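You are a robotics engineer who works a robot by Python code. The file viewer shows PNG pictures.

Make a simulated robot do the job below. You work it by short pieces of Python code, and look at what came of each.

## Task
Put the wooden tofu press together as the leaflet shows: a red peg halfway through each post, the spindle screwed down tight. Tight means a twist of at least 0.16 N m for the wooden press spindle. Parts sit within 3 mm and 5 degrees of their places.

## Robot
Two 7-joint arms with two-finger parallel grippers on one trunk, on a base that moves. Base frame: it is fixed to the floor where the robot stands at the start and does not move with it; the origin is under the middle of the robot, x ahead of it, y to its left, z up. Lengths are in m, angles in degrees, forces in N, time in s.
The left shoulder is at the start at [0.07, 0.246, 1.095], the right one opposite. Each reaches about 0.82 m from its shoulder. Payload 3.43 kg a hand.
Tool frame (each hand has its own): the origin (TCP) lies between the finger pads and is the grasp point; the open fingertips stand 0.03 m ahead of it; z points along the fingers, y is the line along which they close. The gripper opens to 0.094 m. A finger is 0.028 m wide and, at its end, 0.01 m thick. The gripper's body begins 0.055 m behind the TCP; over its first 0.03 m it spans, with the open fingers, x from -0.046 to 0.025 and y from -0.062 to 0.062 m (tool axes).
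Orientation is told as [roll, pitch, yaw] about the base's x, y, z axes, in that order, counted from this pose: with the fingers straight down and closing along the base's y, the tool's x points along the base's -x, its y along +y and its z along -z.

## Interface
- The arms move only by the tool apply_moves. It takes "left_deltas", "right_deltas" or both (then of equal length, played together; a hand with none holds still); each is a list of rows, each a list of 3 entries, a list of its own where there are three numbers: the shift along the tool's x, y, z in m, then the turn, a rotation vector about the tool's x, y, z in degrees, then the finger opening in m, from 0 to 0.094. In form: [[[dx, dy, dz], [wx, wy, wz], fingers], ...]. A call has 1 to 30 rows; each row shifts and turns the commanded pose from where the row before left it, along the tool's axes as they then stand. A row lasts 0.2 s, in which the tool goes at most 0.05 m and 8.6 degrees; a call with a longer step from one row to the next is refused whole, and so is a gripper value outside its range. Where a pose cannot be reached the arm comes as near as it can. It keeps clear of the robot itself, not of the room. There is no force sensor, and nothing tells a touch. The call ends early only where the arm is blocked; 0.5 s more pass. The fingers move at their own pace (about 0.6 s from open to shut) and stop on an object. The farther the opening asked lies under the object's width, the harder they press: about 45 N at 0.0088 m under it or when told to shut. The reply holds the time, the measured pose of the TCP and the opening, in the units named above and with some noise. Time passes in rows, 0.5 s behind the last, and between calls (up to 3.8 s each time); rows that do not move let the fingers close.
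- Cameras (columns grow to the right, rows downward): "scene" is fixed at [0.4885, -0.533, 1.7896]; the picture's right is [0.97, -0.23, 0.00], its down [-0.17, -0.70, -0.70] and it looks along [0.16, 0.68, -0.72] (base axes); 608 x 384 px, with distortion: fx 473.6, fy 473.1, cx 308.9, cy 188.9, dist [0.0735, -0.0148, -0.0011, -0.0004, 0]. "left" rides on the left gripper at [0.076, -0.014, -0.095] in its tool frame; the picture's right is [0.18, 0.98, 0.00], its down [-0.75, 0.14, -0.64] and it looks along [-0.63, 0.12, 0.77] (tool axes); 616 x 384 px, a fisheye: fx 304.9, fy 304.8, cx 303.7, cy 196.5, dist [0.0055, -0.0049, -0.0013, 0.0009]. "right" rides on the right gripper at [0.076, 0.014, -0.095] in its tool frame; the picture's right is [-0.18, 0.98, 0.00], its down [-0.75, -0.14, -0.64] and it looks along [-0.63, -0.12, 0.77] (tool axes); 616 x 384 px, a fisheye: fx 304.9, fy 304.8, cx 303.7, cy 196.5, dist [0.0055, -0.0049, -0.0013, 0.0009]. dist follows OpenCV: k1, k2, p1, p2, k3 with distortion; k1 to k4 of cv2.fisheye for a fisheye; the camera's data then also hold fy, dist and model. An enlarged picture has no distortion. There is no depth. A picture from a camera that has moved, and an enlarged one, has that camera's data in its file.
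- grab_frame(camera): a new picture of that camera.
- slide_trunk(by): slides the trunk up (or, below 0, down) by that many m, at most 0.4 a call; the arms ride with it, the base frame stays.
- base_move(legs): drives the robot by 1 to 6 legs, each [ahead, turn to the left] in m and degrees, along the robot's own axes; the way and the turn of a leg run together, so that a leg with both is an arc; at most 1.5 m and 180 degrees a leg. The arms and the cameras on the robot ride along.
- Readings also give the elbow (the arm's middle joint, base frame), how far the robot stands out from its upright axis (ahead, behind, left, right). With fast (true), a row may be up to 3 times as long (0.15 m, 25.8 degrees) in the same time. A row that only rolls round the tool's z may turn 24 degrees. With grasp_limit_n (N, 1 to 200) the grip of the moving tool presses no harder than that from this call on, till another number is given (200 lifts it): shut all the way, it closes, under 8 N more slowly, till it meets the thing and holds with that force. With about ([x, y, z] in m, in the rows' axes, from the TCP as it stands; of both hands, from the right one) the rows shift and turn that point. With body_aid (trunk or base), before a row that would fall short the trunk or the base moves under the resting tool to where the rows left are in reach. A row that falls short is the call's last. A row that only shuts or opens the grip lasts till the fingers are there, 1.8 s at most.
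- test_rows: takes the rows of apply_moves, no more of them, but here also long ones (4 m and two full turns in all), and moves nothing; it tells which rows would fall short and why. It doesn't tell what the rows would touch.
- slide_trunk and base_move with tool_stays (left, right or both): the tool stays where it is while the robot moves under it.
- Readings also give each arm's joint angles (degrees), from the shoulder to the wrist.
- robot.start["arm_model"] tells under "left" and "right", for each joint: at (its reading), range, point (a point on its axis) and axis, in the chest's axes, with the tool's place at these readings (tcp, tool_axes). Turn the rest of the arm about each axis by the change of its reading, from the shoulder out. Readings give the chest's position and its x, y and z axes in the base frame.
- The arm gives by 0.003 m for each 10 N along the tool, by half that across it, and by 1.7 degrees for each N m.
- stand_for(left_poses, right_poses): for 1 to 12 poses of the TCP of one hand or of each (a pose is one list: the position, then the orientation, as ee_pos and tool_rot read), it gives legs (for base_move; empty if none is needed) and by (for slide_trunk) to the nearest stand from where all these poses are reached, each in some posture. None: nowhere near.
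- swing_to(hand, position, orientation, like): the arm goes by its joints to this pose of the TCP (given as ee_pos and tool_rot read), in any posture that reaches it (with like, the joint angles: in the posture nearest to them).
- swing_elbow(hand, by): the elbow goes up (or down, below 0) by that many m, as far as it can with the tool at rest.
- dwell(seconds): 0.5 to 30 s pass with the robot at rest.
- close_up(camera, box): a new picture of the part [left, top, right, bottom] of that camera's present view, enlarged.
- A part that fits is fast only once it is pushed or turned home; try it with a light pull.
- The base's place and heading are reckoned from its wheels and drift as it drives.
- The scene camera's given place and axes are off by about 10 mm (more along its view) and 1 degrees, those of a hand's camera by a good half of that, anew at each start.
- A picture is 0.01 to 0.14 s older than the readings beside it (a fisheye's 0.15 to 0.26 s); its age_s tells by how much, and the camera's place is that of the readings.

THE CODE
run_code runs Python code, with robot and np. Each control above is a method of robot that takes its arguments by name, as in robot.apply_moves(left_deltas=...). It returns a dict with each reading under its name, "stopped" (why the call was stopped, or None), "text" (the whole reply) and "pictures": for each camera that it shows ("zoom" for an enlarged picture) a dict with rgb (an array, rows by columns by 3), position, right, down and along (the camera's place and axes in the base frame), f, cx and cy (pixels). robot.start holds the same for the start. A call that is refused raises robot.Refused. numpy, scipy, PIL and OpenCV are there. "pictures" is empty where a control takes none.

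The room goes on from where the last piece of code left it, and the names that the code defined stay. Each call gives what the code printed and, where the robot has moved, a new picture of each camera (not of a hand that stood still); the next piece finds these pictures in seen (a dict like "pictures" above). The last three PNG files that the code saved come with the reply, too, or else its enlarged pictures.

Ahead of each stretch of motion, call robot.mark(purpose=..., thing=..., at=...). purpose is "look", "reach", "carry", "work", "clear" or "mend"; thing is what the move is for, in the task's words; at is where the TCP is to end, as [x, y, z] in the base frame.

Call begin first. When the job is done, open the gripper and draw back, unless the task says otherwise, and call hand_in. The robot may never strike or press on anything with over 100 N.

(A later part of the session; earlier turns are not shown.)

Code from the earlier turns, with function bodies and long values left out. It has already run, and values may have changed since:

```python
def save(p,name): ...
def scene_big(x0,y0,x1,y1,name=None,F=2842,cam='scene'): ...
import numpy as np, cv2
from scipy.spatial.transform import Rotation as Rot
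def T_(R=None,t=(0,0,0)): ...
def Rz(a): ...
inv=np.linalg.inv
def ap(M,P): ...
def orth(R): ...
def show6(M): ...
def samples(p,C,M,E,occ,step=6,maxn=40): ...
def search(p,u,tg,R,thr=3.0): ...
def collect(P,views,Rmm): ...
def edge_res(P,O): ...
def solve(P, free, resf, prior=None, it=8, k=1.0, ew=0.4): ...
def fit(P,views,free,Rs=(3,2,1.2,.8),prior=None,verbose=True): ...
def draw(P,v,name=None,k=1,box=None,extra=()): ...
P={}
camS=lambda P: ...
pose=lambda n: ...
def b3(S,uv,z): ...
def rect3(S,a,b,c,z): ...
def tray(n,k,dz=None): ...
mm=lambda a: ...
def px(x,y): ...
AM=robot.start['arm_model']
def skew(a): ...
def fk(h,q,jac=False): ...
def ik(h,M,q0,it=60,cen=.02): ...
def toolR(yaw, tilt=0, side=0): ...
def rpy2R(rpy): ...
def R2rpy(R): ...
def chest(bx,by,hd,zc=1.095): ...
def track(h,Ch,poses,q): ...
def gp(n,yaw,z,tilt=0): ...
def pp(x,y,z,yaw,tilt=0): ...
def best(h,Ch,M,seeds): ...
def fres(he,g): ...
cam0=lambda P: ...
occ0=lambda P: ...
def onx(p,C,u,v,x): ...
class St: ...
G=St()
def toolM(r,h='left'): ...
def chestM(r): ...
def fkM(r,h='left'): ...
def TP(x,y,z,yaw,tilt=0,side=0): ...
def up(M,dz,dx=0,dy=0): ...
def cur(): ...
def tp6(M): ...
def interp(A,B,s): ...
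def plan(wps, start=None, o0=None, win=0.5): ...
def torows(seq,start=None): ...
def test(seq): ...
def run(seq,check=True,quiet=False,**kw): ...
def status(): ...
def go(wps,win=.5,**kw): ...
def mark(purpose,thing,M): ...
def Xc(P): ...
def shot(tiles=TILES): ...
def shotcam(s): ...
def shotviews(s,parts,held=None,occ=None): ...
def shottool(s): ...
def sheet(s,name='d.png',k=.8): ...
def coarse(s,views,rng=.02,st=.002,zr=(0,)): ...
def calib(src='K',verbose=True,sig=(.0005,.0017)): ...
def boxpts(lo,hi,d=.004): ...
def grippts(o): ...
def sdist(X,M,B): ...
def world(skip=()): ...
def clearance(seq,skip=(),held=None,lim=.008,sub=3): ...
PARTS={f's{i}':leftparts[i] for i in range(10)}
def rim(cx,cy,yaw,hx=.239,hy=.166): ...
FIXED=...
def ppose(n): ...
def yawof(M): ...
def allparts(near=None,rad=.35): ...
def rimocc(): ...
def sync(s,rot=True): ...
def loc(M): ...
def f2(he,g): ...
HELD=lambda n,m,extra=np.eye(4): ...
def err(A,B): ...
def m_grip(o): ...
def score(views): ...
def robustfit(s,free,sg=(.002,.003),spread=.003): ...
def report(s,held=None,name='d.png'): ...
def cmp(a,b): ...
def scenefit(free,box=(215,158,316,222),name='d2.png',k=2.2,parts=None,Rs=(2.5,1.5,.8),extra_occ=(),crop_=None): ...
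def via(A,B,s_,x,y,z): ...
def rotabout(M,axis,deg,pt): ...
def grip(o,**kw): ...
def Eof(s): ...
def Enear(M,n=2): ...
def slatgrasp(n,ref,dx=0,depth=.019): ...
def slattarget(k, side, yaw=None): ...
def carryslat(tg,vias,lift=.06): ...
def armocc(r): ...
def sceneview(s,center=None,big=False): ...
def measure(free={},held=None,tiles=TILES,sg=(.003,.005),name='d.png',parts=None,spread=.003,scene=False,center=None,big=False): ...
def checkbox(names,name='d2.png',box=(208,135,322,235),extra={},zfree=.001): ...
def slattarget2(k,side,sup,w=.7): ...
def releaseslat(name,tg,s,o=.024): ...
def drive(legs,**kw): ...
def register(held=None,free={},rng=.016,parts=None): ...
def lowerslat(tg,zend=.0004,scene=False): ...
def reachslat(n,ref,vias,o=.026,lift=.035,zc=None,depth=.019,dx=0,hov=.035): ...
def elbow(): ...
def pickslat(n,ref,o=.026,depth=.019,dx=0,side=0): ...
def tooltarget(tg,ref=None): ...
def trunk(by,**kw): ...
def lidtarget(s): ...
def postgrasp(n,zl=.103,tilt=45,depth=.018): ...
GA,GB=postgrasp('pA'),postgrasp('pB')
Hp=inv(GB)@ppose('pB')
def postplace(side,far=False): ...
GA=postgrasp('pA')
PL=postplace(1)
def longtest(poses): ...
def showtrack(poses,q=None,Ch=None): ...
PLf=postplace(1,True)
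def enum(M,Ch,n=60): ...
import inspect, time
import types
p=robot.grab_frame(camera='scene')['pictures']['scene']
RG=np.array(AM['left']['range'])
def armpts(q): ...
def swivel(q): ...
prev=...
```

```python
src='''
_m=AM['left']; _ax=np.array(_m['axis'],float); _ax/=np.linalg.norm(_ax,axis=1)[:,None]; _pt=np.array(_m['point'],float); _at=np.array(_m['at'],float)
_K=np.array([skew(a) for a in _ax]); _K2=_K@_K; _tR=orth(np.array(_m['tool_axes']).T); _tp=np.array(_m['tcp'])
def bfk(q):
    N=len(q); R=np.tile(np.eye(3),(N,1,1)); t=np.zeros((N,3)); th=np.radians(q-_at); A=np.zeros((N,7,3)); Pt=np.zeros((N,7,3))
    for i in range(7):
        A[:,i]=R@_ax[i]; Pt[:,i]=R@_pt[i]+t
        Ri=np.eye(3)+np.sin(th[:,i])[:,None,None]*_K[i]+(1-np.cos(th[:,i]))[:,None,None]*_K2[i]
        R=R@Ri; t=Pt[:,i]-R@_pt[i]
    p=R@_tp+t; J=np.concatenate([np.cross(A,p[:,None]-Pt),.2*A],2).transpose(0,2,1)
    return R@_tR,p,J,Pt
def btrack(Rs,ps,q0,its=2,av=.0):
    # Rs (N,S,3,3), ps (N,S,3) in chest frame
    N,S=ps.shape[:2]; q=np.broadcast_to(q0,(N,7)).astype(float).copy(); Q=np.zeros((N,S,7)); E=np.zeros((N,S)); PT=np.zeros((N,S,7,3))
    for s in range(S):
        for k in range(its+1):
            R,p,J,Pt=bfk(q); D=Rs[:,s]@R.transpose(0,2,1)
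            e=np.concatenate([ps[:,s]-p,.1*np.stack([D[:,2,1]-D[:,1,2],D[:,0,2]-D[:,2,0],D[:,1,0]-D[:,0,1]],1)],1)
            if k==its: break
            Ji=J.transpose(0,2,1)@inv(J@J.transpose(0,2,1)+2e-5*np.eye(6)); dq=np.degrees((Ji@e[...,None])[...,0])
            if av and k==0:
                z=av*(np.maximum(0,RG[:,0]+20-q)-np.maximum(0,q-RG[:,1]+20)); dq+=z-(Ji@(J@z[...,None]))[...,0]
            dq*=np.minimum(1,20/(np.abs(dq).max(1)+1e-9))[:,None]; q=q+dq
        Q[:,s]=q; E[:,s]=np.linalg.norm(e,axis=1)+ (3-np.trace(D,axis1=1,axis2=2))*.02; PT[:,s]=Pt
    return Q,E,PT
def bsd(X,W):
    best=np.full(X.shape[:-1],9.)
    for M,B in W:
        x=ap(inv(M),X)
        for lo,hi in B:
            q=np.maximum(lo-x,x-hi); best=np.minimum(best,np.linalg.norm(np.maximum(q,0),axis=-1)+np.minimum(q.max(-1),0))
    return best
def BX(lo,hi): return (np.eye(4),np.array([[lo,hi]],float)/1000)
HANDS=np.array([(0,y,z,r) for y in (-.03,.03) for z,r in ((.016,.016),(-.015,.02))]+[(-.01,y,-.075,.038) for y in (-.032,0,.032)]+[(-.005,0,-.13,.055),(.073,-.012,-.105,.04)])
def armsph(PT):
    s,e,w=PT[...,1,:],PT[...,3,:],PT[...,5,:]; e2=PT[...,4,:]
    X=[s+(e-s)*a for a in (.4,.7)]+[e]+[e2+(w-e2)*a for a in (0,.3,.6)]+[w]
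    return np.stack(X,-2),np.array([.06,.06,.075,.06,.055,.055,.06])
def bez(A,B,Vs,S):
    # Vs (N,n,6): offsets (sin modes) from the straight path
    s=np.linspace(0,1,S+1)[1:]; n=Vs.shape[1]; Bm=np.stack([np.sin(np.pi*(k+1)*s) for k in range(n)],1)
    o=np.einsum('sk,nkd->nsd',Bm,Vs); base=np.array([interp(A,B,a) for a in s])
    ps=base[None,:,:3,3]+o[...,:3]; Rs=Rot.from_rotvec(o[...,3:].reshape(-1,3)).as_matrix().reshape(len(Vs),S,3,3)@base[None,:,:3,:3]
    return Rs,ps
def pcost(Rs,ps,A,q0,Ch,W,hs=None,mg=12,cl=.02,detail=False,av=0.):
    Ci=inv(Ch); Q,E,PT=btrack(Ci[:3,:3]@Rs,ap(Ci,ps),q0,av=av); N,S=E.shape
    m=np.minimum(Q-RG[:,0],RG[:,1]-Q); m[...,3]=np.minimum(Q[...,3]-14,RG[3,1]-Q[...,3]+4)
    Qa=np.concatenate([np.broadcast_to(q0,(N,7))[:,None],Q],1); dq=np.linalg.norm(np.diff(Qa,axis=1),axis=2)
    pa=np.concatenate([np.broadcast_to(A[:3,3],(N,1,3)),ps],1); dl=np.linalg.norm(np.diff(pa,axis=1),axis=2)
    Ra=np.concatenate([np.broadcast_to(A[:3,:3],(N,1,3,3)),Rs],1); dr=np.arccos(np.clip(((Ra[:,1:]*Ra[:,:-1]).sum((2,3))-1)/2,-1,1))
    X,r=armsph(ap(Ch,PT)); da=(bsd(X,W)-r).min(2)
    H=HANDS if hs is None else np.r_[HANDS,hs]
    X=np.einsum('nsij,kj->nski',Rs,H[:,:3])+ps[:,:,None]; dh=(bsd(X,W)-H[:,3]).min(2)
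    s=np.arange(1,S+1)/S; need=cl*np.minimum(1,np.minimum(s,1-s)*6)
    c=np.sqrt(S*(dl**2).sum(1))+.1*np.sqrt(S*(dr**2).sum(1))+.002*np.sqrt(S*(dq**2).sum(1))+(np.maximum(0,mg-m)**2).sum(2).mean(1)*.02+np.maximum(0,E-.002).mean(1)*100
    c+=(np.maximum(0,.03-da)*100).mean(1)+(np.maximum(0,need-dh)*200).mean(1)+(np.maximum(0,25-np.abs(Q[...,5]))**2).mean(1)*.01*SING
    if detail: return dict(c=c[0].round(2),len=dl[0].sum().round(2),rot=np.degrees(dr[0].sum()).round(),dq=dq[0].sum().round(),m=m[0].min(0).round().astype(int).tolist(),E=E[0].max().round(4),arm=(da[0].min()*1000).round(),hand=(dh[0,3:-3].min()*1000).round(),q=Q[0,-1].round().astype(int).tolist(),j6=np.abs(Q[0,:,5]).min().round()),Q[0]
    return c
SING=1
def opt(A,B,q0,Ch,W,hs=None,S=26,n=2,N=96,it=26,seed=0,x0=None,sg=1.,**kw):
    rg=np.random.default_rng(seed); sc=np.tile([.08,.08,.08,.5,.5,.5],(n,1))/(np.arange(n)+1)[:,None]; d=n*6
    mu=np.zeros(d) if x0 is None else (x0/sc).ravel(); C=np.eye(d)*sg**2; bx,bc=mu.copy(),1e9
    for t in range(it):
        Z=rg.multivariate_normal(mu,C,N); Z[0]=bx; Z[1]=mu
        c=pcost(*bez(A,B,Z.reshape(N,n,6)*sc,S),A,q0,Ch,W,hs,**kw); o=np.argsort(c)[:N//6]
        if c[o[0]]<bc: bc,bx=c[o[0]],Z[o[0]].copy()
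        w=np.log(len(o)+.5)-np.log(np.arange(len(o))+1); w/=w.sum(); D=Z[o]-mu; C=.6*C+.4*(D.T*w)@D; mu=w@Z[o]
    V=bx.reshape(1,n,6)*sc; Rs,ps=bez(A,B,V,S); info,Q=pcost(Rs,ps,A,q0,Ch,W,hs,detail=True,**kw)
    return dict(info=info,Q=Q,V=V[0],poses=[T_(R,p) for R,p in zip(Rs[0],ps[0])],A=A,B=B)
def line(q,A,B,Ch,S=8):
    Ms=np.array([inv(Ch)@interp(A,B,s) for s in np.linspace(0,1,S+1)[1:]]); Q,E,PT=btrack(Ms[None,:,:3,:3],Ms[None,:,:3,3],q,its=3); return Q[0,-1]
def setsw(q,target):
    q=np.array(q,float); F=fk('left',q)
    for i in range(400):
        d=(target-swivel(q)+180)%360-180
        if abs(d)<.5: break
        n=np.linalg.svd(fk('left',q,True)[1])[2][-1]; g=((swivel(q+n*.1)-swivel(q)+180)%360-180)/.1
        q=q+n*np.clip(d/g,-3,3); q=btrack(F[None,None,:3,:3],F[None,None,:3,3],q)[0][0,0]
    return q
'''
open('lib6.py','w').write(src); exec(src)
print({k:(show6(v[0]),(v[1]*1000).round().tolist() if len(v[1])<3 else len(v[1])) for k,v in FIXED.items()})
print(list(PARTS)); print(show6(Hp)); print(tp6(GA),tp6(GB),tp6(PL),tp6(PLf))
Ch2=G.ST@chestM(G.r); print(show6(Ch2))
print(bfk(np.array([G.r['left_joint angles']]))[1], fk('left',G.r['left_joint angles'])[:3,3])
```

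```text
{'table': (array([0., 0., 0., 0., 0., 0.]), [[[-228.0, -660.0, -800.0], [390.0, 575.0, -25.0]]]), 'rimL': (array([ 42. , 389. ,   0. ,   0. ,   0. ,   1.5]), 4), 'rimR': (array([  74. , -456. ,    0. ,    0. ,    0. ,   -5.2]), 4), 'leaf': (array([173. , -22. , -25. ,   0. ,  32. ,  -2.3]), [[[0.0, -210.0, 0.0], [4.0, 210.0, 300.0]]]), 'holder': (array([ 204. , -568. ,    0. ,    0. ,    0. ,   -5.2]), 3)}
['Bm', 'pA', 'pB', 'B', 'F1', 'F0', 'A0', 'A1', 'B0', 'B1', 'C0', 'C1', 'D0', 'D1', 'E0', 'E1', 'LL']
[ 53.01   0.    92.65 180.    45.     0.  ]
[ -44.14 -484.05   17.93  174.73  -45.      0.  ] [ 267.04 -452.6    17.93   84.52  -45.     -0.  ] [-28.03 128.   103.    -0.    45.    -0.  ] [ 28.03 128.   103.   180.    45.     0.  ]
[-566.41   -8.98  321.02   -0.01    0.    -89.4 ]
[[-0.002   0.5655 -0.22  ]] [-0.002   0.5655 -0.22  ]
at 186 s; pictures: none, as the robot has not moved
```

```python
def WW(*names):
    W=[FIXED['table'],FIXED['leaf'],(FIXED['holder'][0],FIXED['holder'][1]),BX((-87,-87,0),(87,87,108)),BX((-100,-165,-26),(100,165,0))]
    for n in names:
        if n in PARTS: W.append((ppose(n),PARTS[n][0](P)[1]))
        elif n=='L': W.append(BX((-15,111,0),(15,145,204)))
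        elif n=='R': W.append(BX((-15,-145,0),(15,-111,204)))
        elif n=='beam': W.append(BX((-24,-158,142),(24,158,176)))
    return W
print(P['base'],FIXED['holder'][1])
def postsph(H): return np.array([list(ap(H,(0,0,z)))+[r] for z,r in ((-.012,.013),(.02,.02),(.06,.02),(.125,.02),(.165,.014),(.192,.014))])
hsP=postsph(Hp)
qnow=np.array(G.r['left_joint angles']); t0=time.time()
def chz(Ch,dz,dy=0,dx=0): return up(Ch,dz,dx,dy)
def ridetrunk(q,M,Ch,dz): return q,up(M,dz),up(Ch,dz)
res_={}
for dz in (0,.07):
  for sw in (None,50):
    A=cur(); Ch=Ch2; q=qnow
    if dz: q,A,Ch=ridetrunk(q,A,Ch,dz)
    else: q=line(q,A,up(A,.07),Ch); A=up(A,.07)
    if sw is not None: q=setsw(q,sw)
    o=opt(A,up(GA,.05),q,Ch,WW('Bm','pA','pB'),it=14); q=o['Q'][-1]
    print('dz',dz,'sw',sw,o['info'],'sw',round(swivel(q)),round(time.time()-t0))
    for nm,B in (('Rf',postplace(-1,True)),('Lf',postplace(1,True)),('Ln',postplace(1))):
        o=opt(up(GA,.05),up(B,.04),q,Ch,WW('Bm','pB'),hsP,it=20); res_[dz,sw,nm]=o
        print('    ',nm,o['info'],round(time.time()-t0))
```

```text
[0.2197 0.33   0.0258 0.0174 0.0271 0.128 ] [[[-0.025 -0.025 -0.025]
  [ 0.025  0.025  0.014]]

 [[-0.02  -0.02   0.014]
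  [ 0.02   0.02   0.06 ]]

 [[-0.01  -0.04   0.06 ]
  [ 0.01   0.04   0.1  ]]]
dz 0 sw None {'c': np.float64(1.64), 'len': np.float64(0.58), 'rot': np.float64(143.0), 'dq': np.float64(268.0), 'm': [43, 10, 48, 21, 9, 30, 40], 'E': np.float64(0.001), 'arm': np.float64(51.0), 'hand': np.float64(27.0), 'q': [125, -5, -26, 103, 115, 27, 122], 'j6': np.float64(8.0)} sw 25 3
     Rf {'c': np.float64(1.27), 'len': np.float64(0.37), 'rot': np.float64(195.0), 'dq': np.float64(251.0), 'm': [5, 19, 67, 43, 9, 45, 60], 'E': np.float64(0.0), 'arm': np.float64(101.0), 'hand': np.float64(19.0), 'q': [165, 45, -80, 89, 155, 109, -35], 'j6': np.float64(31.0)} 8
     Lf {'c': np.float64(1.82), 'len': np.float64(0.75), 'rot': np.float64(118.0), 'dq': np.float64(260.0), 'm': [35, 10, 33, 27, 34, 43, 3], 'E': np.float64(0.0035), 'arm': np.float64(114.0), 'hand': np.float64(20.0), 'q': [135, 69, -108, 77, 74, -121, 169], 'j6': np.float64(11.0)} 12
     Ln {'c': np.float64(1.87), 'len': np.float64(0.78), 'rot': np.float64(190.0), 'dq': np.float64(318.0), 'm': [25, 19, 24, 6, 51, 64, 58], 'E': np.float64(0.0003), 'arm': np.float64(97.0), 'hand': np.float64(15.0), 'q': [145, 55, -123, 142, -87, 100, 20], 'j6': np.float64(21.0)} 15
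dz 0 sw 50 {'c': np.float64(1.37), 'len': np.float64(0.51), 'rot': np.float64(105.0), 'dq': np.float64(197.0), 'm': [30, 12, 44, 15, 42, 91, 44], 'E': np.float64(0.0005), 'arm': np.float64(147.0), 'hand': np.float64(34.0), 'q': [126, -4, -25, 103, 113, 28, 123], 'j6': np.float64(8.0)} sw 23 17
     Rf {'c': np.float64(1.28), 'len': np.float64(0.37), 'rot': np.float64(189.0), 'dq': np.float64(255.0), 'm': [5, 20, 67, 41, 9, 43, 59], 'E': np.float64(0.0), 'arm': np.float64(96.0), 'hand': np.float64(20.0), 'q': [165, 45, -80, 89, 155, 109, -35], 'j6': np.float64(31.0)} 20
     Lf {'c': np.float64(1.83), 'len': np.float64(0.73), 'rot': np.float64(131.0), 'dq': np.float64(261.0), 'm': [36, 10, 39, 25, 34, 43, 3], 'E': np.float64(0.005), 'arm': np.float64(114.0), 'hand': np.float64(19.0), 'q': [134, 69, -108, 77, 75, -121, 169], 'j6': np.float64(12.0)} 23
     Ln {'c': np.float64(1.87), 'len': np.float64(0.8), 'rot': np.float64(190.0), 'dq': np.float64(314.0), 'm': [25, 17, 24, 6, 53, 64, 55], 'E': np.float64(0.0002), 'arm': np.float64(114.0), 'hand': np.float64(22.0), 'q': [145, 55, -123, 142, -87, 100, 20], 'j6': np.float64(22.0)} 27
dz 0.07 sw None {'c': np.float64(1.45), 'len': np.float64(0.51), 'rot': np.float64(124.0), 'dq': np.float64(221.0), 'm': [58, 11, 65, 13, 11, 48, 32], 'E': np.float64(0.0004), 'arm': np.float64(99.0), 'hand': np.float64(20.0), 'q': [112, -7, -28, 97, 116, 22, 132], 'j6': np.float64(8.0)} sw 31 30
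     Rf {'c': np.float64(1.21), 'len': np.float64(0.37), 'rot': np.float64(156.0), 'dq': np.float64(245.0), 'm': [5, 19, 70, 49, 7, 55, 50], 'E': np.float64(0.0), 'arm': np.float64(101.0), 'hand': np.float64(18.0), 'q': [165, 56, -77, 86, 157, 99, -29], 'j6': np.float64(27.0)} 33
     Lf {'c': np.float64(1.77), 'len': np.float64(0.73), 'rot': np.float64(118.0), 'dq': np.float64(228.0), 'm': [43, 13, 48, 33, 42, 51, 3], 'E': np.float64(0.0006), 'arm': np.float64(114.0), 'hand': np.float64(19.0), 'q': [127, 76, -95, 74, 72, -113, 169], 'j6': np.float64(7.0)} 36
     Ln {'c': np.float64(1.69), 'len': np.float64(0.77), 'rot': np.float64(205.0), 'dq': np.float64(251.0), 'm': [59, 10, 90, 10, 50, 53, 42], 'E': np.float64(0.0), 'arm': np.float64(42.0), 'hand': np.float64(14.0), 'q': [5, -12, -40, 138, 2, 111, 110], 'j6': np.float64(25.0)} 40
dz 0.07 sw 50 {'c': np.float64(1.38), 'len': np.float64(0.51), 'rot': np.float64(102.0), 'dq': np.float64(202.0), 'm': [38, 14, 54, 15, 50, 100, 33], 'E': np.float64(0.0007), 'arm': np.float64(147.0), 'hand': np.float64(43.0), 'q': [113, -3, -25, 97, 108, 25, 135], 'j6': np.float64(8.0)} sw 27 42
     Rf {'c': np.float64(1.23), 'len': np.float64(0.37), 'rot': np.float64(160.0), 'dq': np.float64(249.0), 'm': [5, 22, 70, 50, 7, 54, 48], 'E': np.float64(0.0), 'arm': np.float64(100.0), 'hand': np.float64(19.0), 'q': [165, 56, -77, 86, 157, 99, -29], 'j6': np.float64(30.0)} 45
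     Lf {'c': np.float64(1.79), 'len': np.float64(0.73), 'rot': np.float64(114.0), 'dq': np.float64(243.0), 'm': [39, 11, 47, 28, 47, 52, 2], 'E': np.float64(0.0077), 'arm': np.float64(114.0), 'hand': np.float64(27.0), 'q': [131, 75, -98, 74, 70, -112, 170], 'j6': np.float64(11.0)} 48
     Ln {'c': np.float64(1.65), 'len': np.float64(0.78), 'rot': np.float64(207.0), 'dq': np.float64(227.0), 'm': [57, 9, 90, 9, 59, 55, 42], 'E': np.float64(0.0), 'arm': np.float64(40.0), 'hand': np.float64(15.0), 'q': [3, -14, -41, 138, 4, 109, 112], 'j6': np.float64(27.0)} 51
at 186 s; pictures: none, as the robot has not moved
```

```python
def Hpost(al,c,zl,depth=.019):
    # pose of the tool in the post frame (post x = side facing the hand), returns post pose in tool frame
    a=np.radians(al); z=np.array([-np.cos(a),0,-np.sin(a)]); x=c*np.array([np.sin(a),0,-np.cos(a)]); y=np.cross(z,x)
    # lowest finger corner reaches 'depth' under the upper face (+ corner allowance)
    tip=np.array([.0149-depth,0,0]); o=np.array([tip[0]+.030*np.cos(a)+.014*np.sin(a)*.5,0,zl])
    return inv(T_(np.c_[x,y,z],o))
def upx(n):
    M=ppose(n); return M if M[2,0]>0 else M@T_(Rz(180))
def Gp(n,H): return upx(n)@inv(H)
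def Pp(side,H,far=False): return T_(Rz(0 if far else 180),(0,side*.128,0))@inv(H)
def statclear(M,o,skip=()):
    X=ap(M,grippts(o)); out={}
    for n,(Mw,Bw) in world(skip).items():
        d=sdist(X,Mw,Bw).min()
        if d<.012: out[n]=round(d*1000,1)
    return out
for al,c,zl in [(0,1,.12),(0,1,.135),(0,-1,.135),(15,1,.12),(15,-1,.13),(25,1,.11),(25,1,.125),(35,1,.11),(45,1,.103)]:
    H=Hpost(al,c,zl); print(al,c,zl,tp6(Gp('pA',H)),show6(Pp(1,H))[:3],'\n    A',statclear(Gp('pA',H),.05,['pA']),'B',statclear(Gp('pB',H),.05,['pB']),'L',statclear(Pp(1,H),.045),'R',statclear(Pp(-1,H),.045))
```

```text
solution.py:74: UserWarning: Gimbal lock detected. Setting third angle to zero since it is not possible to uniquely determine all angles.
0 1 0.12 [ -61.07 -482.48   15.8   174.73   -0.      0.  ] [-25.9 128.  120. ] 
    A {'table': np.float64(10.6)} B {'table': np.float64(10.6), 'rimR': np.float64(11.7)} L {'D1': np.float64(4.9), 'E1': np.float64(-0.6)} R {'D0': np.float64(5.5), 'E1': np.float64(-0.4)}
0 1 0.135 [ -76.01 -481.11   15.8   174.73   -0.      0.  ] [-25.9 128.  135. ] 
    A {'table': np.float64(10.6)} B {'table': np.float64(10.6), 'rimR': np.float64(11.6)} L {'E1': np.float64(9.5)} R {'E1': np.float64(9.3)}
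0 -1 0.135 [ -76.01 -481.11   15.8    -5.27   -0.      0.  ] [-25.9 128.  135. ] 
    A {'table': np.float64(10.6)} B {'table': np.float64(10.6), 'rimR': np.float64(11.6)} L {'D1': np.float64(-0.1), 'E1': np.float64(9.5)} R {'D0': np.float64(-0.5), 'E1': np.float64(9.3)}
15 1 0.12 [ -61.07 -482.48   16.59  174.73  -15.      0.  ] [-26.69 128.   120.  ] 
    A {'table': np.float64(8.8)} B {'table': np.float64(8.8), 'rimR': np.float64(11.5)} L {'E1': np.float64(5.4)} R {'E1': np.float64(4.7)}
15 -1 0.13 [ -71.03 -481.57   16.59   -5.27   15.      0.  ] [-26.69 128.   130.  ] 
    A {'table': np.float64(8.8)} B {'table': np.float64(8.8), 'rimR': np.float64(11.4)} L {'D1': np.float64(10.9)} R {'D0': np.float64(11.6)}
25 1 0.11 [ -51.11 -483.4    15.95  174.73  -25.      0.  ] [-26.05 128.   110.  ] 
    A {'table': np.float64(7.7)} B {'table': np.float64(7.7), 'rimR': np.float64(11.5)} L {'E1': np.float64(2.5)} R {'E1': np.float64(1.1)}
25 1 0.125 [ -66.05 -482.02   15.95  174.73  -25.      0.  ] [-26.05 128.   125.  ] 
    A {'table': np.float64(7.7)} B {'table': np.float64(7.7), 'rimR': np.float64(11.5)} L {} R {}
35 1 0.11 [ -51.11 -483.4    14.39  174.73  -35.      0.  ] [-24.49 128.   110.  ] 
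    A {'table': np.float64(6.6)} B {'table': np.float64(6.6), 'rimR': np.float64(11.6)} L {'E1': np.float64(5.3)} R {'E1': np.float64(4.5)}
45 1 0.103 [ -44.14 -484.05   11.96  174.73  -45.      0.  ] [-22.06 128.   103.  ] 
    A {'table': np.float64(5.7)} B {'table': np.float64(5.7), 'rimR': np.float64(11.6)} L {'E1': np.float64(5.9)} R {'E1': np.float64(5.3)}
at 186 s; pictures: none, as the robot has not moved
```

```python
import warnings; warnings.filterwarnings('ignore')
def fmt(i): return ' '.join(f'{k}={np.round(v,3) if not isinstance(v,list) else v}' for k,v in i.items())
def back(M,d): return M@T_(None,(0,0,-d))
def simseq(al,c,zl,dy=-.30,dz=.04,dx=0,order=(('pA',1),('pB',-1)),sw=None,it=14,far=(False,False),stop=2.6):
    H=Hpost(al,c,zl); hs=postsph(H); A=cur(); q=line(qnow,A,up(A,.07),Ch2); A=up(A,.07+dz,dx,dy); Ch=up(Ch2,dz,dx,dy)
    if sw is not None: q=setsw(q,sw)
    left=['Bm','pA','pB']; out=[]; print('al',al,'c',c,'dy',dy,'dz',dz,order,sw)
    for (n,side),fr in zip(order,far):
        g=Gp(n,H); o=opt(A,up(g,.05),q,Ch,WW(*left),it=it,N=72); out.append(o); print('  ->',n,fmt(o['info']),'sw',round(swivel(o['Q'][-1])))
        if o['info']['c']>stop+1: break
        q=o['Q'][-1]; left.remove(n); B=Pp(side,H,fr)
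        o=opt(up(g,.05),up(B,.04),q,Ch,WW(*left),hs,it=it,N=72); out.append(o); print('  ->',side,fmt(o['info']),'sw',round(swivel(o['Q'][-1])))
        if o['info']['c']>stop+1: break
        q=line(o['Q'][-1],up(B,.04),B,Ch); A=back(B,.04); q=line(q,B,A,Ch); left.append('L' if side>0 else 'R')
    return out
t0=time.time(); SS={}
for al,c,zl in [(15,1,.128),(15,-1,.13),(30,1,.12),(30,-1,.12)]:
    SS[al,c]=simseq(al,c,zl); print(round(time.time()-t0))
```

```text
al 15 c 1 dy -0.3 dz 0.04 (('pA', 1), ('pB', -1)) None
  -> pA c=0.78 len=0.27 rot=88.0 dq=122.0 m=[72, 9, 52, 4, 23, 41, 27] E=0.0 arm=188.0 hand=31.0 q=[98, -14, -60, 144, 141, -69, 145] j6=69.0 sw 78
  -> 1 c=2.07 len=0.76 rot=233.0 dq=364.0 m=[75, 2, 60, 5, 8, 53, 33] E=0.0 arm=110.0 hand=18.0 q=[70, 145, -26, 74, 156, -111, -96] j6=75.0 sw 38
  -> pB c=1.65 len=0.68 rot=135.0 dq=322.0 m=[24, 4, 37, 28, 11, 50, 79] E=0.0 arm=54.0 hand=25.0 q=[-42, 104, 110, 42, 63, -78, 91] j6=78.0 sw 23
  -> -1 c=1.55 len=0.45 rot=143.0 dq=310.0 m=[26, 6, 46, 15, 3, 52, 41] E=0.001 arm=81.0 hand=16.0 q=[34, 141, 15, 133, 161, -112, -131] j6=66.0 sw 24
12
al 15 c -1 dy -0.3 dz 0.04 (('pA', 1), ('pB', -1)) None
  -> pA c=1.28 len=0.33 rot=141.0 dq=172.0 m=[76, -3, 53, 3, 6, 29, 111] E=0.0 arm=140.0 hand=20.0 q=[70, -26, -74, 145, 158, -95, -9] j6=95.0 sw 106
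  -> 1 c=2.49 len=0.82 rot=278.0 dq=488.0 m=[29, 6, 53, 7, 17, 33, 79] E=0.004 arm=32.0 hand=42.0 q=[-37, -2, -22, 74, 58, 90, -93] j6=13.0 sw -165
  -> pB c=1.41 len=0.68 rot=126.0 dq=251.0 m=[33, 12, 50, 28, 107, 38, 83] E=0.0 arm=71.0 hand=15.0 q=[-12, 57, -97, 42, -8, 121, 51] j6=93.0 sw -162
  -> -1 c=1.35 len=0.45 rot=146.0 dq=237.0 m=[21, 9, 53, 15, 119, 23, 99] E=0.0 arm=71.0 hand=24.0 q=[6, -14, -28, 133, 45, 83, -73] j6=83.0 sw -169
21
al 30 c 1 dy -0.3 dz 0.04 (('pA', 1), ('pB', -1)) None
  -> pA c=1.16 len=0.31 rot=94.0 dq=137.0 m=[70, 5, 52, 0, 1, 41, 45] E=0.0 arm=172.0 hand=26.0 q=[100, -18, -50, 148, 163, -55, 127] j6=55.0 sw 74
  -> 1 c=2.02 len=0.78 rot=210.0 dq=334.0 m=[73, 13, 62, 2, 7, 52, 51] E=0.0 arm=124.0 hand=18.0 q=[72, 133, -42, 75, 157, -109, -89] j6=65.0 sw 55
  -> pB c=1.49 len=0.7 rot=132.0 dq=265.0 m=[97, 16, 75, 22, 11, 37, 78] E=0.0 arm=40.0 hand=24.0 q=[68, 73, -49, 36, 137, -106, 94] j6=106.0 sw 73
  -> -1 c=3.33 len=0.67 rot=300.0 dq=539.0 m=[-2, 42, 4, 10, -16, 41, 48] E=0.013 arm=89.0 hand=33.0 q=[172, 70, -143, 135, 180, -123, -98] j6=45.0 sw 61
29
al 30 c -1 dy -0.3 dz 0.04 (('pA', 1), ('pB', -1)) None
  -> pA c=1.82 len=0.31 rot=201.0 dq=323.0 m=[50, -2, 52, 0, 1, 11, 93] E=0.0 arm=68.0 hand=21.0 q=[91, -25, -55, 148, 163, -62, -40] j6=62.0 sw 86
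  -> 1 c=2.43 len=0.78 rot=276.0 dq=429.0 m=[29, 4, 70, 5, 28, 53, 50] E=0.002 arm=43.0 hand=30.0 q=[-37, 11, -10, 75, 19, 111, -100] j6=12.0 sw 177
  -> pB c=1.42 len=0.69 rot=119.0 dq=253.0 m=[35, 29, 69, 22, 119, 21, 76] E=0.0 arm=47.0 hand=15.0 q=[15, 60, -72, 36, -45, 125, 32] j6=115.0 sw 149
  -> -1 c=1.09 len=0.45 rot=124.0 dq=207.0 m=[63, 18, 69, 14, 118, 31, 95] E=0.0 arm=32.0 hand=17.0 q=[4, -5, -29, 134, 17, 107, -77] j6=107.0 sw -178
36
at 186 s; pictures: none, as the robot has not moved
```

```python
def bik(M,Ch,N=160,seed=0,it=45):
    rg=np.random.default_rng(seed); q=rg.uniform(RG[:,0]+10,RG[:,1]-10,(N,7)); F=inv(Ch)@M
    for k in range(it):
        R,p,J,Pt=bfk(q); e=np.c_[F[:3,3]-p,.2*Rot.from_matrix(F[:3,:3]@R.transpose(0,2,1)).as_rotvec()]
        Ji=J.transpose(0,2,1)@inv(J@J.transpose(0,2,1)+(1e-3 if k<12 else 2e-5)*np.eye(6)); dq=np.degrees((Ji@e[...,None])[...,0])
        if k<it-4:
            m1=q-RG[:,0]; m2=RG[:,1]-q; z=np.exp(-m1/10)-np.exp(-m2/10); z[:,3]=0; z=6*z/(np.abs(z).max(1,keepdims=True)+1e-9)*(1-k/it)
            dq+=z-(Ji@(J@z[...,None]))[...,0]
        dq*=np.minimum(1,25/(np.abs(dq).max(1)+1e-9))[:,None]; q=np.clip(q+dq,RG[:,0],RG[:,1])
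    R,p,J,Pt=bfk(q); e=np.c_[F[:3,3]-p,.2*Rot.from_matrix(F[:3,:3]@R.transpose(0,2,1)).as_rotvec()]
    return q,np.linalg.norm(e,axis=1)<5e-4,Pt
def margins(M,Ch,W,N=120):
    q,ok,Pt=bik(M,Ch,N); X,r=armsph(ap(Ch,Pt)); da=(bsd(X,W)-r).min(1); ok&=da>.025
    m=np.minimum(q-RG[:,0],RG[:,1]-q); m[:,3]=np.minimum(q[:,3]-14,150-q[:,3]); m=m.min(1); m[~ok]=-9
    return q,m
t0=time.time()
for al,c,zl in [(30,1,.12),(45,1,.11),(30,-1,.12)]:
  H=Hpost(al,c,zl); T6=dict(GA=Gp('pA',H),GB=Gp('pB',H),Ln=Pp(1,H),Lf=Pp(1,H,True),Rn=Pp(-1,H),Rf=Pp(-1,H,True))
  print('al',al,'c',c)
  for dz in (0,.07):
    for dy in (0,-.1,-.2,-.3,-.4,-.5):
        Ch=up(Ch2,dz,0,dy); s=''
        for n,M in T6.items():
            q,m=margins(M,Ch,WW('Bm')); s+=' %s %3.0f/%3.0f'%(n,m[q[:,5]<0].max(initial=-9),m[q[:,5]>0].max(initial=-9))
        print('  dz %.2f dy %.1f'%(dz,dy),s)
print(time.time()-t0)
```

```text
al 30 c 1
  dz 0.00 dy 0.0  GA  51/ 51 GB  -9/ -9 Ln   8/  8 Lf  25/ 33 Rn  -9/ -9 Rf  29/ 28
  dz 0.00 dy -0.1  GA  31/ 31 GB  -9/ -9 Ln  23/ 26 Lf  17/ 21 Rn  -9/ -9 Rf  25/ 26
  dz 0.00 dy -0.2  GA  14/ 14 GB  17/ 17 Ln  25/ 35 Lf  -9/ -9 Rn  -9/ -9 Rf  25/ 30
  dz 0.00 dy -0.3  GA  -9/ -9 GB  19/ 20 Ln  30/ 30 Lf  -9/ -9 Rn  16/ 16 Rf  24/ 30
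  dz 0.00 dy -0.4  GA  -9/ -9 GB  -9/ -9 Ln  -9/ -9 Lf  -9/ -9 Rn  22/ 35 Rf  -9/ -9
  dz 0.00 dy -0.5  GA  -9/ -9 GB  -9/ -9 Ln  -9/ -9 Lf  -9/ -9 Rn  41/ 40 Rf  -9/ -9
  dz 0.07 dy 0.0  GA  59/ 59 GB  -9/ -9 Ln  16/ 16 Lf  28/ 37 Rn  -9/ -9 Rf  38/ 38
  dz 0.07 dy -0.1  GA  38/ 38 GB  -9/ -9 Ln  32/ 32 Lf  15/ 15 Rn  -9/ -9 Rf  34/ 34
  dz 0.07 dy -0.2  GA  23/ 23 GB  -9/ -9 Ln  44/ 44 Lf  -9/ -9 Rn   8/  8 Rf  30/ 36
  dz 0.07 dy -0.3  GA  12/ 13 GB  -9/ -9 Ln  34/ 33 Lf  -9/ -9 Rn  22/ 22 Rf  27/ 32
  dz 0.07 dy -0.4  GA   6/  9 GB  -9/ -9 Ln  -9/ -9 Lf  -9/ -9 Rn  41/ 41 Rf  -9/ -9
  dz 0.07 dy -0.5  GA  13/ 13 GB  -9/ -9 Ln  -9/ -9 Lf  -9/ -9 Rn  45/ 45 Rf  -9/ -9
al 45 c 1
  dz 0.00 dy 0.0  GA  51/ 51 GB  -9/ -9 Ln  10/ 10 Lf  12/ 20 Rn  -9/ -9 Rf  20/ 20
  dz 0.00 dy -0.1  GA  31/ 31 GB  -9/ -9 Ln  23/ 27 Lf  10/ 25 Rn  -9/ -9 Rf  15/ 16
  dz 0.00 dy -0.2  GA  15/ 15 GB  -9/ -9 Ln  28/ 43 Lf  -9/ -9 Rn  -9/ -9 Rf  13/ 18
  dz 0.00 dy -0.3  GA  -9/ -9 GB  -9/ -9 Ln  27/ 27 Lf  -9/ -9 Rn  17/ 17 Rf  12/ 22
  dz 0.00 dy -0.4  GA  -9/ -9 GB  -9/ -9 Ln  -9/ -9 Lf  -9/ -9 Rn  24/ 36 Rf  10/ 26
  dz 0.00 dy -0.5  GA  -9/ -9 GB  -9/ -9 Ln  -9/ -9 Lf  -9/ -9 Rn  36/ 36 Rf  -9/ -9
  dz 0.07 dy 0.0  GA  60/ 60 GB  -9/ -9 Ln  16/ 16 Lf  17/ 25 Rn  -9/ -9 Rf  29/ 29
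  dz 0.07 dy -0.1  GA  40/ 40 GB  -9/ -9 Ln  32/ 32 Lf  13/ 27 Rn  -9/ -9 Rf  23/ 26
  dz 0.07 dy -0.2  GA  24/ 24 GB  -9/ -9 Ln  40/ 41 Lf  -9/ -9 Rn   8/  8 Rf  19/ 24
  dz 0.07 dy -0.3  GA  15/ 15 GB  -9/ -9 Ln  31/ 31 Lf  -9/ -9 Rn  22/ 22 Rf  15/ 27
  dz 0.07 dy -0.4  GA  11/ 11 GB  -9/ -9 Ln  -9/ -9 Lf  -9/ -9 Rn  38/ 41 Rf  12/ 25
  dz 0.07 dy -0.5  GA  15/ 15 GB  -9/ -9 Ln  -9/ -9 Lf  -9/ -9 Rn  42/ 42 Rf  -9/ -9
al 30 c -1
  dz 0.00 dy 0.0  GA  39/ 51 GB  -9/ -9 Ln   8/  8 Lf  33/ 32 Rn  -9/ -9 Rf  29/ 27
  dz 0.00 dy -0.1  GA  21/ 31 GB  -9/ -9 Ln  14/ 11 Lf  21/ 21 Rn  -9/ -9 Rf  30/ 26
  dz 0.00 dy -0.2  GA  14/ 14 GB  17/ 17 Ln  19/ 10 Lf  -9/ -9 Rn  -9/ -9 Rf  34/ 28
  dz 0.00 dy -0.3  GA  -9/ -9 GB  19/ 19 Ln  26/ 30 Lf  -9/ -9 Rn  16/ 12 Rf  30/ 29
  dz 0.00 dy -0.4  GA  -9/ -9 GB  -9/ -9 Ln  -9/ -9 Lf  -9/ -9 Rn  17/  9 Rf  -9/ -9
  dz 0.00 dy -0.5  GA  -9/ -9 GB  -9/ -9 Ln  -9/ -9 Lf  -9/ -9 Rn  21/ 41 Rf  -9/ -9
  dz 0.07 dy 0.0  GA  35/ 59 GB  -9/ -9 Ln  16/ 16 Lf  38/ 37 Rn  -9/ -9 Rf  38/ 25
  dz 0.07 dy -0.1  GA  23/ 38 GB  -9/ -9 Ln  22/ 32 Lf  15/ 15 Rn  -9/ -9 Rf  38/ 33
  dz 0.07 dy -0.2  GA  23/ 23 GB  -9/ -9 Ln  29/ 44 Lf  -9/ -9 Rn   8/  8 Rf  41/ 36
  dz 0.07 dy -0.3  GA  12/ 13 GB  -9/ -9 Ln  33/ 34 Lf  -9/ -9 Rn  22/ 22 Rf  33/ 32
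  dz 0.07 dy -0.4  GA   5/  9 GB  -9/ -9 Ln  -9/ -9 Lf  -9/ -9 Rn  24/ 41 Rf  -9/ -9
  dz 0.07 dy -0.5  GA  13/ 13 GB  -9/ -9 Ln  -9/ -9 Lf  -9/ -9 Rn  33/ 45 Rf  -9/ -9
13.93198275566101
at 186 s; pictures: none, as the robot has not moved
```

```python
src='''
def pcost(Rs,ps,A,q0,Ch,W,hs=None,mg=14,cl=.025,detail=False,av=0.,goal=None,full=False):
    Ci=inv(Ch); Q,E,PT=btrack(Ci[:3,:3]@Rs,ap(Ci,ps),q0,av=av); N,S=E.shape
    m=np.minimum(Q-RG[:,0],RG[:,1]-Q); m[...,3]=np.minimum(Q[...,3]-14,RG[3,1]-Q[...,3]+6)
    Qa=np.concatenate([np.broadcast_to(q0,(N,7))[:,None],Q],1); dq=np.linalg.norm(np.diff(Qa,axis=1),axis=2)
    pa=np.concatenate([np.broadcast_to(A[:3,3],(N,1,3)),ps],1); dl=np.linalg.norm(np.diff(pa,axis=1),axis=2)
    Ra=np.concatenate([np.broadcast_to(A[:3,:3],(N,1,3,3)),Rs],1); dr=np.arccos(np.clip(((Ra[:,1:]*Ra[:,:-1]).sum((2,3))-1)/2,-1,1))
    Xa,r=armsph(ap(Ch,PT)); da=(bsd(Xa,W)-r).min(2)
    H=HANDS if hs is None else np.r_[HANDS,hs]
    X=np.einsum('nsij,kj->nski',Rs,H[:,:3])+ps[:,:,None]; dh=(bsd(X,W)-H[:,3]).min(2)
    ds=(np.linalg.norm(X[:,:,len(HANDS)-1:,None]-Xa[:,:,None,:5],axis=-1)-H[len(HANDS)-1:,3][:,None]-r[:5]).min((2,3))
    xc=ap(Ci,np.concatenate([X,Xa[:,:,2:]],2)); dc=(bsd(xc,[BX((-120,-200,-900),(170,200,130))])-np.r_[H[:,3],r[2:]]).min(2)
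    s=np.arange(1,S+1)/S; need=cl*np.minimum(1,np.minimum(s,1-s)*6)
    c=1.5*np.sqrt(S*(dl**2).sum(1))+.12*np.sqrt(S*(dr**2).sum(1))+.002*np.sqrt(S*(dq**2).sum(1))+(np.maximum(0,mg-m)**2).sum(2).mean(1)*.03+np.maximum(0,E-.002).mean(1)*100
    c+=(np.maximum(0,.04-da)*100).mean(1)+(np.maximum(0,need-dh)*200).mean(1)+(np.maximum(0,.03-np.minimum(ds,dc))*100).mean(1)+(np.maximum(0,25-np.abs(Q[...,5]))**2).mean(1)*.01*SING
    c+=(np.maximum(0,mg+4-m[:,-1])**2).sum(1)*.003+np.maximum(0,.05-da[:,-1])*10
    if goal is not None: c+=np.linalg.norm(Q[:,-1]-goal,axis=1)*.02
    if detail: return dict(c=c[0].round(2),len=dl[0].sum().round(2),rot=np.degrees(dr[0].sum()).round(),dq=dq[0].sum().round(),m=m[0].min(0).round().astype(int).tolist(),E=E[0].max().round(4),arm=(da[0].min()*1000).round(),hand=(dh[0,3:-3].min()*1000).round(),self=(min(ds[0].min(),dc[0].min())*1000).round(),q=Q[0,-1].round().astype(int).tolist(),j6=np.abs(Q[0,:,5]).min().round()),Q[0]
    return (c,Q[:,-1]) if full else c
def manifold(M,Ch,W,step=22,mmin=8):
    q,ok,Pt=bik(M,Ch,300,it=25); X,r=armsph(ap(Ch,Pt)); ok&=(bsd(X,W)-r).min(1)>.03; out=[]
    for a in q[ok]:
        if all(np.linalg.norm(a-b)>90 for b in out): out.append(a)
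    res=[]; F=inv(Ch)@M
    for sg in (1,-1):
        q=np.array(out); pn=None
        if len(q)==0: return np.zeros((0,7))
        for k in range(14):
            J=bfk(q)[2]; n=np.linalg.svd(J)[2][:,-1]; n*=(np.sign(n[:,2]+1e-9)*sg if pn is None else np.sign((n*pn).sum(1)))[:,None]; pn=n
            res+=list(q); q=btrack(np.tile(F[:3,:3],(len(q),1,1,1)),np.tile(F[:3,3],(len(q),1,1)),q+n*12,its=3)[0][:,0]
    q=np.array(res); m=np.minimum(q-RG[:,0],RG[:,1]-q); m[:,3]=np.minimum(q[:,3]-14,150-q[:,3]); m=m.min(1)
    X,r=armsph(ap(Ch,bfk(q)[3])); ok=(m>mmin)&((bsd(X,W)-r).min(1)>.03); q=q[ok][np.argsort(-m[ok])]; out=[]
    for a in q:
        if all(np.linalg.norm(a-b)>step for b in out): out.append(a)
    return np.array(out)
def bestcarry(A,B,Ch,W,hs,Q0,k=3,R=40,it=16,**kw):
    rg=np.random.default_rng(1); sc=np.tile([.08,.08,.08,.5,.5,.5],(2,1))/np.array([[1],[2]]); n=len(Q0)
    V=rg.normal(size=(n*R,2,6))*sc*.8; V[:,0,2]=np.abs(V[:,0,2])*1.6
    c=pcost(*bez(A,B,V,22),A,np.repeat(Q0,R,0),Ch,W,hs,**kw).reshape(n,R); out=[]
    for i in np.argsort(c.min(1))[:k]:
        o=opt(A,B,Q0[i],Ch,W,hs,x0=V[i*R+c[i].argmin()],sg=.6,it=it,N=72,**kw); o['q0']=Q0[i]; out.append(o)
    return sorted(out,key=lambda o:o['info']['c'])
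'''
open('lib7.py','w').write(src); exec(src); SING=.15
t0=time.time(); CA={}
for c in (1,-1):
    H=Hpost(30,c,.12); hs=postsph(H)
    for nm,n,B,Ch,W in [('A-Lf s2','pA',Pp(1,H,True),up(Ch2,.06),('Bm','pB')),('A-Rf s2','pA',Pp(-1,H,True),up(Ch2,.06),('Bm','pB')),('B-Rf s3','pB',Pp(-1,H,True),up(Ch2,0,0,-.27),('Bm','L')),('B-Ln s3','pB',Pp(1,H),up(Ch2,0,0,-.27),('Bm','R'))]:
        A=up(Gp(n,H),.04); Q0=manifold(Gp(n,H),Ch,WW(*W),step=40); Q0=np.array([line(q,Gp(n,H),A,Ch,2) for q in Q0])
        CA[c,nm]=bestcarry(A,up(B,.035),Ch,WW(*W),hs,Q0,k=2)
        for o in CA[c,nm]: print(c,nm,len(Q0),o['q0'].round().astype(int).tolist(),'sw',round(swivel(o['q0'])),'\n     ',fmt(o['info']),'sw',round(swivel(o['Q'][-1])))
print(time.time()-t0)
```

```text
1 A-Lf s2 17 [34, 69, 131, 97, 7, 109, 75] sw -97 
      c=1.85 len=0.71 rot=140.0 dq=221.0 m=[98, 18, 16, 49, 71, 24, 102] E=0.0 arm=77.0 hand=25.0 self=65.0 q=[58, 127, 46, 63, 93, 140, -62] j6=113.0 sw -19
1 A-Lf s2 17 [124, 18, -12, 97, 102, 32, 118] sw 0 
      c=2.1 len=0.68 rot=186.0 dq=290.0 m=[16, 42, 35, 45, 14, 32, 64] E=0.0 arm=60.0 hand=26.0 self=103.0 q=[154, 80, -112, 63, 150, 132, -90] j6=42.0 sw 50
1 A-Rf s2 17 [48, 72, 114, 97, -100, -104, -34] sw -90 
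      c=1.14 len=0.4 rot=96.0 dq=169.0 m=[114, 30, 30, 47, 69, 32, 69] E=0.0 arm=68.0 hand=18.0 self=72.0 q=[51, 117, 79, 76, 23, -132, -103] j6=105.0 sw -43
1 A-Rf s2 17 [108, 66, 40, 97, -91, -84, -32] sw -63 
      c=1.23 len=0.39 rot=104.0 dq=202.0 m=[46, 18, 73, 39, 73, 16, 83] E=0.0 arm=68.0 hand=21.0 self=85.0 q=[84, 121, 69, 76, 18, -148, -79] j6=84.0 sw -68
1 B-Rf s3 26 [81, 108, 64, 41, 129, 80, -114] sw -56 
      c=1.13 len=0.42 rot=124.0 dq=117.0 m=[94, 16, 67, 30, 38, 24, 63] E=0.0 arm=41.0 hand=26.0 self=82.0 q=[34, 124, 48, 65, 107, 140, -74] j6=82.0 sw 2
1 B-Rf s3 26 [108, 113, 65, 41, 97, 88, -110] sw -85 
      c=1.3 len=0.41 rot=126.0 dq=132.0 m=[67, 14, 62, 33, 70, 14, 68] E=0.0 arm=45.0 hand=25.0 self=65.0 q=[50, 132, 53, 65, 83, 150, -73] j6=88.0 sw -19
1 B-Ln s3 26 [-43, 104, 108, 41, 85, -89, 90] sw 26 
      c=2.28 len=0.81 rot=125.0 dq=307.0 m=[25, 13, 51, 40, 14, 57, 79] E=0.002 arm=44.0 hand=22.0 self=48.0 q=[56, 134, -26, 86, 149, -107, -93] j6=86.0 sw 48
1 B-Ln s3 26 [-9, 102, 95, 41, 61, -82, 92] sw 5 
      c=2.71 len=0.82 rot=170.0 dq=305.0 m=[60, 11, 64, 40, 11, 54, 77] E=0.001 arm=20.0 hand=18.0 self=30.0 q=[54, 136, -23, 86, 145, -104, -95] j6=70.0 sw 44
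-1 A-Lf s2 16 [120, 5, -22, 97, 133, 21, -76] sw 17 
      c=2.13 len=0.73 rot=117.0 dq=290.0 m=[26, 23, 40, 21, 22, 31, 102] E=0.0 arm=76.0 hand=29.0 self=14.0 q=[144, 81, -106, 63, 70, -133, 7] j6=4.0 sw 53
-1 A-Lf s2 16 [45, 71, 118, 97, -101, -105, 146] sw -91 
      c=2.29 len=0.68 rot=151.0 dq=250.0 m=[94, 13, 28, 30, 66, 21, 28] E=0.0 arm=77.0 hand=24.0 self=-14.0 q=[62, 129, 48, 63, 19, -143, 51] j6=85.0 sw -25
-1 A-Rf s2 16 [72, 73, 86, 97, -97, -98, 147] sw -81 
      c=1.14 len=0.4 rot=93.0 dq=154.0 m=[91, 27, 55, 48, 71, 23, 27] E=0.0 arm=68.0 hand=18.0 self=22.0 q=[74, 119, 72, 76, 19, -141, 92] j6=98.0 sw -59
-1 A-Rf s2 16 [98, 70, 53, 97, -93, -89, 148] sw -69 
      c=1.2 len=0.4 rot=93.0 dq=182.0 m=[59, 22, 71, 42, 71, 16, 28] E=0.0 arm=68.0 hand=18.0 self=22.0 q=[84, 121, 69, 76, 18, -148, 101] j6=87.0 sw -68
-1 B-Rf s3 26 [105, 73, -64, 41, 112, -98, -89] sw 50 
      c=1.21 len=0.42 rot=124.0 dq=125.0 m=[55, 68, 52, 29, 51, 18, 87] E=0.0 arm=50.0 hand=23.0 self=18.0 q=[113, 79, -93, 65, 88, -146, 3] j6=101.0 sw 71
-1 B-Rf s3 26 [150, 77, -77, 41, 75, -86, -90] sw 18 
      c=1.24 len=0.42 rot=125.0 dq=128.0 m=[21, 70, 33, 30, 88, 23, 86] E=0.0 arm=49.0 hand=24.0 self=16.0 q=[144, 77, -114, 65, 76, -141, 5] j6=87.0 sw 60
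-1 B-Ln s3 26 [14, 59, -84, 41, -36, 130, 37] sw 161 
      c=2.08 len=0.82 rot=133.0 dq=249.0 m=[26, 33, 58, 26, 121, 23, 77] E=0.0 arm=40.0 hand=19.0 self=27.0 q=[-34, 10, -12, 86, 17, 116, -95] j6=116.0 sw 179
-1 B-Ln s3 26 [112, 74, -65, 41, -132, 96, 33] sw 44 
      c=2.4 len=0.74 rot=159.0 dq=355.0 m=[52, 29, 47, 35, 39, 29, 11] E=0.002 arm=41.0 hand=27.0 self=66.0 q=[96, 118, -86, 86, -83, 135, -161] j6=46.0 sw 86
49.60613799095154
at 186 s; pictures: none, as the robot has not moved
```

```python
t0=time.time(); SING=.1; TR={}
A0=up(cur(),.075); q0=line(qnow,cur(),A0,Ch2)
for al,zl in ((25,.122),(30,.12),(36,.118)):
    H=Hpost(al,-1,zl); hs=postsph(H); g=Gp('pA',H); B=Pp(1,H,True)
    print('al',al,statclear(g,.05,['pA']),statclear(B,.045),statclear(Gp('pB',H),.05,['pB']),statclear(Pp(-1,H,True),.045))
    o1=opt(A0,up(g,.05),q0,Ch2,WW('Bm','pA','pB'),it=16,N=72); print('  ',fmt(o1['info']),round(swivel(o1['Q'][-1])))
    V0=np.zeros((2,6)); V0[0,2]=.15
    o2=min([opt(up(g,.05),up(B,.035),o1['Q'][-1],Ch2,WW('Bm','pB'),hs,it=18,N=72,x0=V0,seed=s) for s in (0,1)],key=lambda o:o['info']['c']); print('  ',fmt(o2['info']),round(swivel(o2['Q'][-1])))
    TR[al]=(o1,o2)
    print(longtest([A0]+o1['poses'][2::3]+[up(g,.05),g,up(g,.05)]+o2['poses'][1::2]+[B]))
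print(time.time()-t0)
```

```text
al 25 {'table': np.float64(7.7)} {'E0': np.float64(11.3)} {'table': np.float64(7.7), 'rimR': np.float64(11.5)} {'E0': np.float64(11.6)}
   c=3.03 len=0.72 rot=134.0 dq=118.0 m=[87, 1, 15, 19, 12, 39, 94] E=0.0 arm=97.0 hand=81.0 self=21.0 q=[46, -22, -127, 101, 152, -106, 58] j6=96.0 132
   c=3.37 len=1.13 rot=182.0 dq=284.0 m=[54, 5, 11, 37, 13, 10, 113] E=0.0 arm=63.0 hand=67.0 self=11.0 q=[116, 78, -92, 63, 89, -154, 12] j6=109.0 68
every row is in reach
al 30 {'table': np.float64(7.1)} {'E0': np.float64(11.7)} {'table': np.float64(7.1), 'rimR': np.float64(11.5)} {'E0': np.float64(12.0)}
   c=3.03 len=0.73 rot=131.0 dq=113.0 m=[86, 1, 14, 21, 14, 39, 94] E=0.0 arm=100.0 hand=92.0 self=21.0 q=[42, -22, -131, 102, 150, -102, 59] j6=99.0 135
   c=2.94 len=1.13 rot=155.0 dq=240.0 m=[84, 6, 12, 52, 12, 11, 112] E=0.0 arm=76.0 hand=67.0 self=19.0 q=[86, 76, -75, 67, 101, -153, 5] j6=104.0 81
every row is in reach
al 36 {'table': np.float64(6.5)} {} {'table': np.float64(6.5), 'rimR': np.float64(11.5)} {}
   c=3.19 len=0.74 rot=120.0 dq=112.0 m=[86, 1, 12, 20, 17, 39, 97] E=0.0 arm=119.0 hand=101.0 self=7.0 q=[37, -22, -135, 103, 147, -97, 60] j6=97.0 139
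   c=2.63 len=1.06 rot=150.0 dq=220.0 m=[97, 7, 13, 50, 13, 12, 113] E=0.0 arm=94.0 hand=26.0 self=26.0 q=[72, 72, -70, 72, 111, -152, -1] j6=102.0 91
every row is in reach
27.072570085525513
at 186 s; pictures: scene
```

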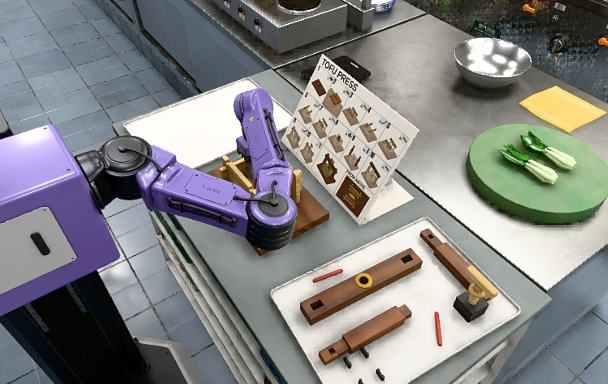

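```python
t0=time.time(); SING=.03
def ev(A,B,V,q,Ch,W,hs=None,S=26,**kw):
    Rs,ps=bez(A,B,np.array(V)[None],S); info,Q=pcost(Rs,ps,A,q,Ch,W,hs,detail=True,**kw); return dict(info=info,Q=Q,V=np.array(V),poses=[T_(R,p) for R,p in zip(Rs[0],ps[0])],A=A,B=B)
def trace(o,Ch,k=3):
    for M,q in list(zip(o['poses'],o['Q']))[k-1::k]: print('     ',tp6(M).round().astype(int).tolist(),q.round().astype(int).tolist(),'sw',round(swivel(q)),'elb',mm(ap(Ch,armpts(q)[1])))
for al,zl in ((30,.12),(36,.118)):
  H=Hpost(al,-1,zl); hs=postsph(H); g=Gp('pA',H); B=Pp(1,H,True)
  for sw in (99,65,35):
    q=setsw(q0,sw); print('al',al,'sw',sw,q.round())
    V0=np.zeros((2,6)); V0[0,2]=.04
    o1=opt(A0,up(g,.05),q,Ch2,WW('Bm','pA','pB'),it=10,N=60,x0=V0,sg=.3,av=.05,mg=8); print('  ',fmt(o1['info']),round(swivel(o1['Q'][-1])))
    V0=np.zeros((2,6)); V0[0,2]=.15
    o2=opt(up(g,.05),up(B,.035),o1['Q'][-1],Ch2,WW('Bm','pB'),hs,it=14,N=60,x0=V0,sg=.6,av=.05,mg=10); print('  ',fmt(o2['info']),round(swivel(o2['Q'][-1])))
    TR[al,sw]=(o1,o2)
    if sw==99: print(longtest([A0]+o1['poses'][2::3]+[up(g,.05),g,up(g,.05)]+o2['poses'][1::2]+[B]))
print(time.time()-t0)
```

```text
al 30 sw 99 [  83.   32.  -97.  128.  133. -127.   64.]
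   c=2.08 len=0.62 rot=115.0 dq=104.0 m=[88, 0, 15, 20, 15, 38, 95] E=0.0 arm=133.0 hand=77.0 self=20.0 q=[42, -23, -130, 102, 149, -101, 58] j6=101.0 134
   c=2.48 len=0.95 rot=158.0 dq=217.0 m=[87, 4, 10, 38, 14, 9, 119] E=0.0 arm=76.0 hand=18.0 self=20.0 q=[81, 75, -72, 67, 105, -155, 5] j6=103.0 84
every row is in reach
al 30 sw 65 [ 119.   26. -104.  128.   95.  -88.   50.]
   c=2.03 len=0.52 rot=206.0 dq=336.0 m=[21, 8, 45, 26, 71, 16, 60] E=0.0 arm=41.0 hand=37.0 self=31.0 q=[120, -15, -40, 102, 39, -26, 53] j6=26.0 42
   c=2.12 len=0.69 rot=186.0 dq=218.0 m=[12, 9, 28, 41, 97, 27, 123] E=0.0 arm=76.0 hand=22.0 self=12.0 q=[158, 73, -119, 67, 67, -137, 8] j6=26.0 50
al 30 sw 35 [ 149.   19. -105.  128.   62.  -61.   56.]
   c=1.37 len=0.51 rot=117.0 dq=118.0 m=[21, 6, 44, 24, 104, 90, 111] E=0.0 arm=172.0 hand=25.0 self=84.0 q=[118, -17, -42, 102, 47, -27, 48] j6=27.0 45
   c=2.03 len=0.7 rot=150.0 dq=209.0 m=[14, 8, 29, 42, 96, 26, 127] E=0.0 arm=76.0 hand=25.0 self=12.0 q=[156, 73, -118, 67, 68, -138, 7] j6=30.0 51
al 36 sw 99 [  83.   32.  -97.  128.  133. -127.   64.]
   c=2.19 len=0.65 rot=113.0 dq=116.0 m=[88, 0, 12, 16, 17, 38, 89] E=0.0 arm=133.0 hand=86.0 self=8.0 q=[37, -23, -135, 103, 147, -97, 60] j6=97.0 138
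   c=2.35 len=0.93 rot=159.0 dq=206.0 m=[100, 5, 8, 44, 16, 11, 114] E=0.0 arm=80.0 hand=21.0 self=19.0 q=[70, 72, -69, 72, 112, -153, 0] j6=100.0 92
every row is in reach
al 36 sw 65 [ 119.   26. -104.  128.   95.  -88.   50.]
   c=2.77 len=0.62 rot=205.0 dq=374.0 m=[5, 0, 42, 25, 66, 31, 54] E=0.0 arm=34.0 hand=25.0 self=35.0 q=[114, -23, -45, 103, 48, -24, 50] j6=24.0 52
   c=2.0 len=0.69 rot=166.0 dq=217.0 m=[13, 5, 29, 38, 100, 36, 128] E=0.0 arm=94.0 hand=20.0 self=22.0 q=[157, 69, -118, 72, 64, -128, 1] j6=24.0 50
al 36 sw 35 [ 149.   19. -105.  128.   62.  -61.   56.]
   c=1.44 len=0.5 rot=108.0 dq=206.0 m=[17, 26, 44, 14, 62, 104, 109] E=0.0 arm=161.0 hand=30.0 self=77.0 q=[134, 12, -16, 103, 102, 36, -63] j6=1.0 3
   c=2.17 len=0.73 rot=159.0 dq=313.0 m=[24, 17, 36, 15, 67, 33, 114] E=0.0 arm=94.0 hand=20.0 self=24.0 q=[141, 72, -111, 72, 72, -131, -2] j6=3.0 59
27.60114097595215
at 186 s; pictures: scene
```

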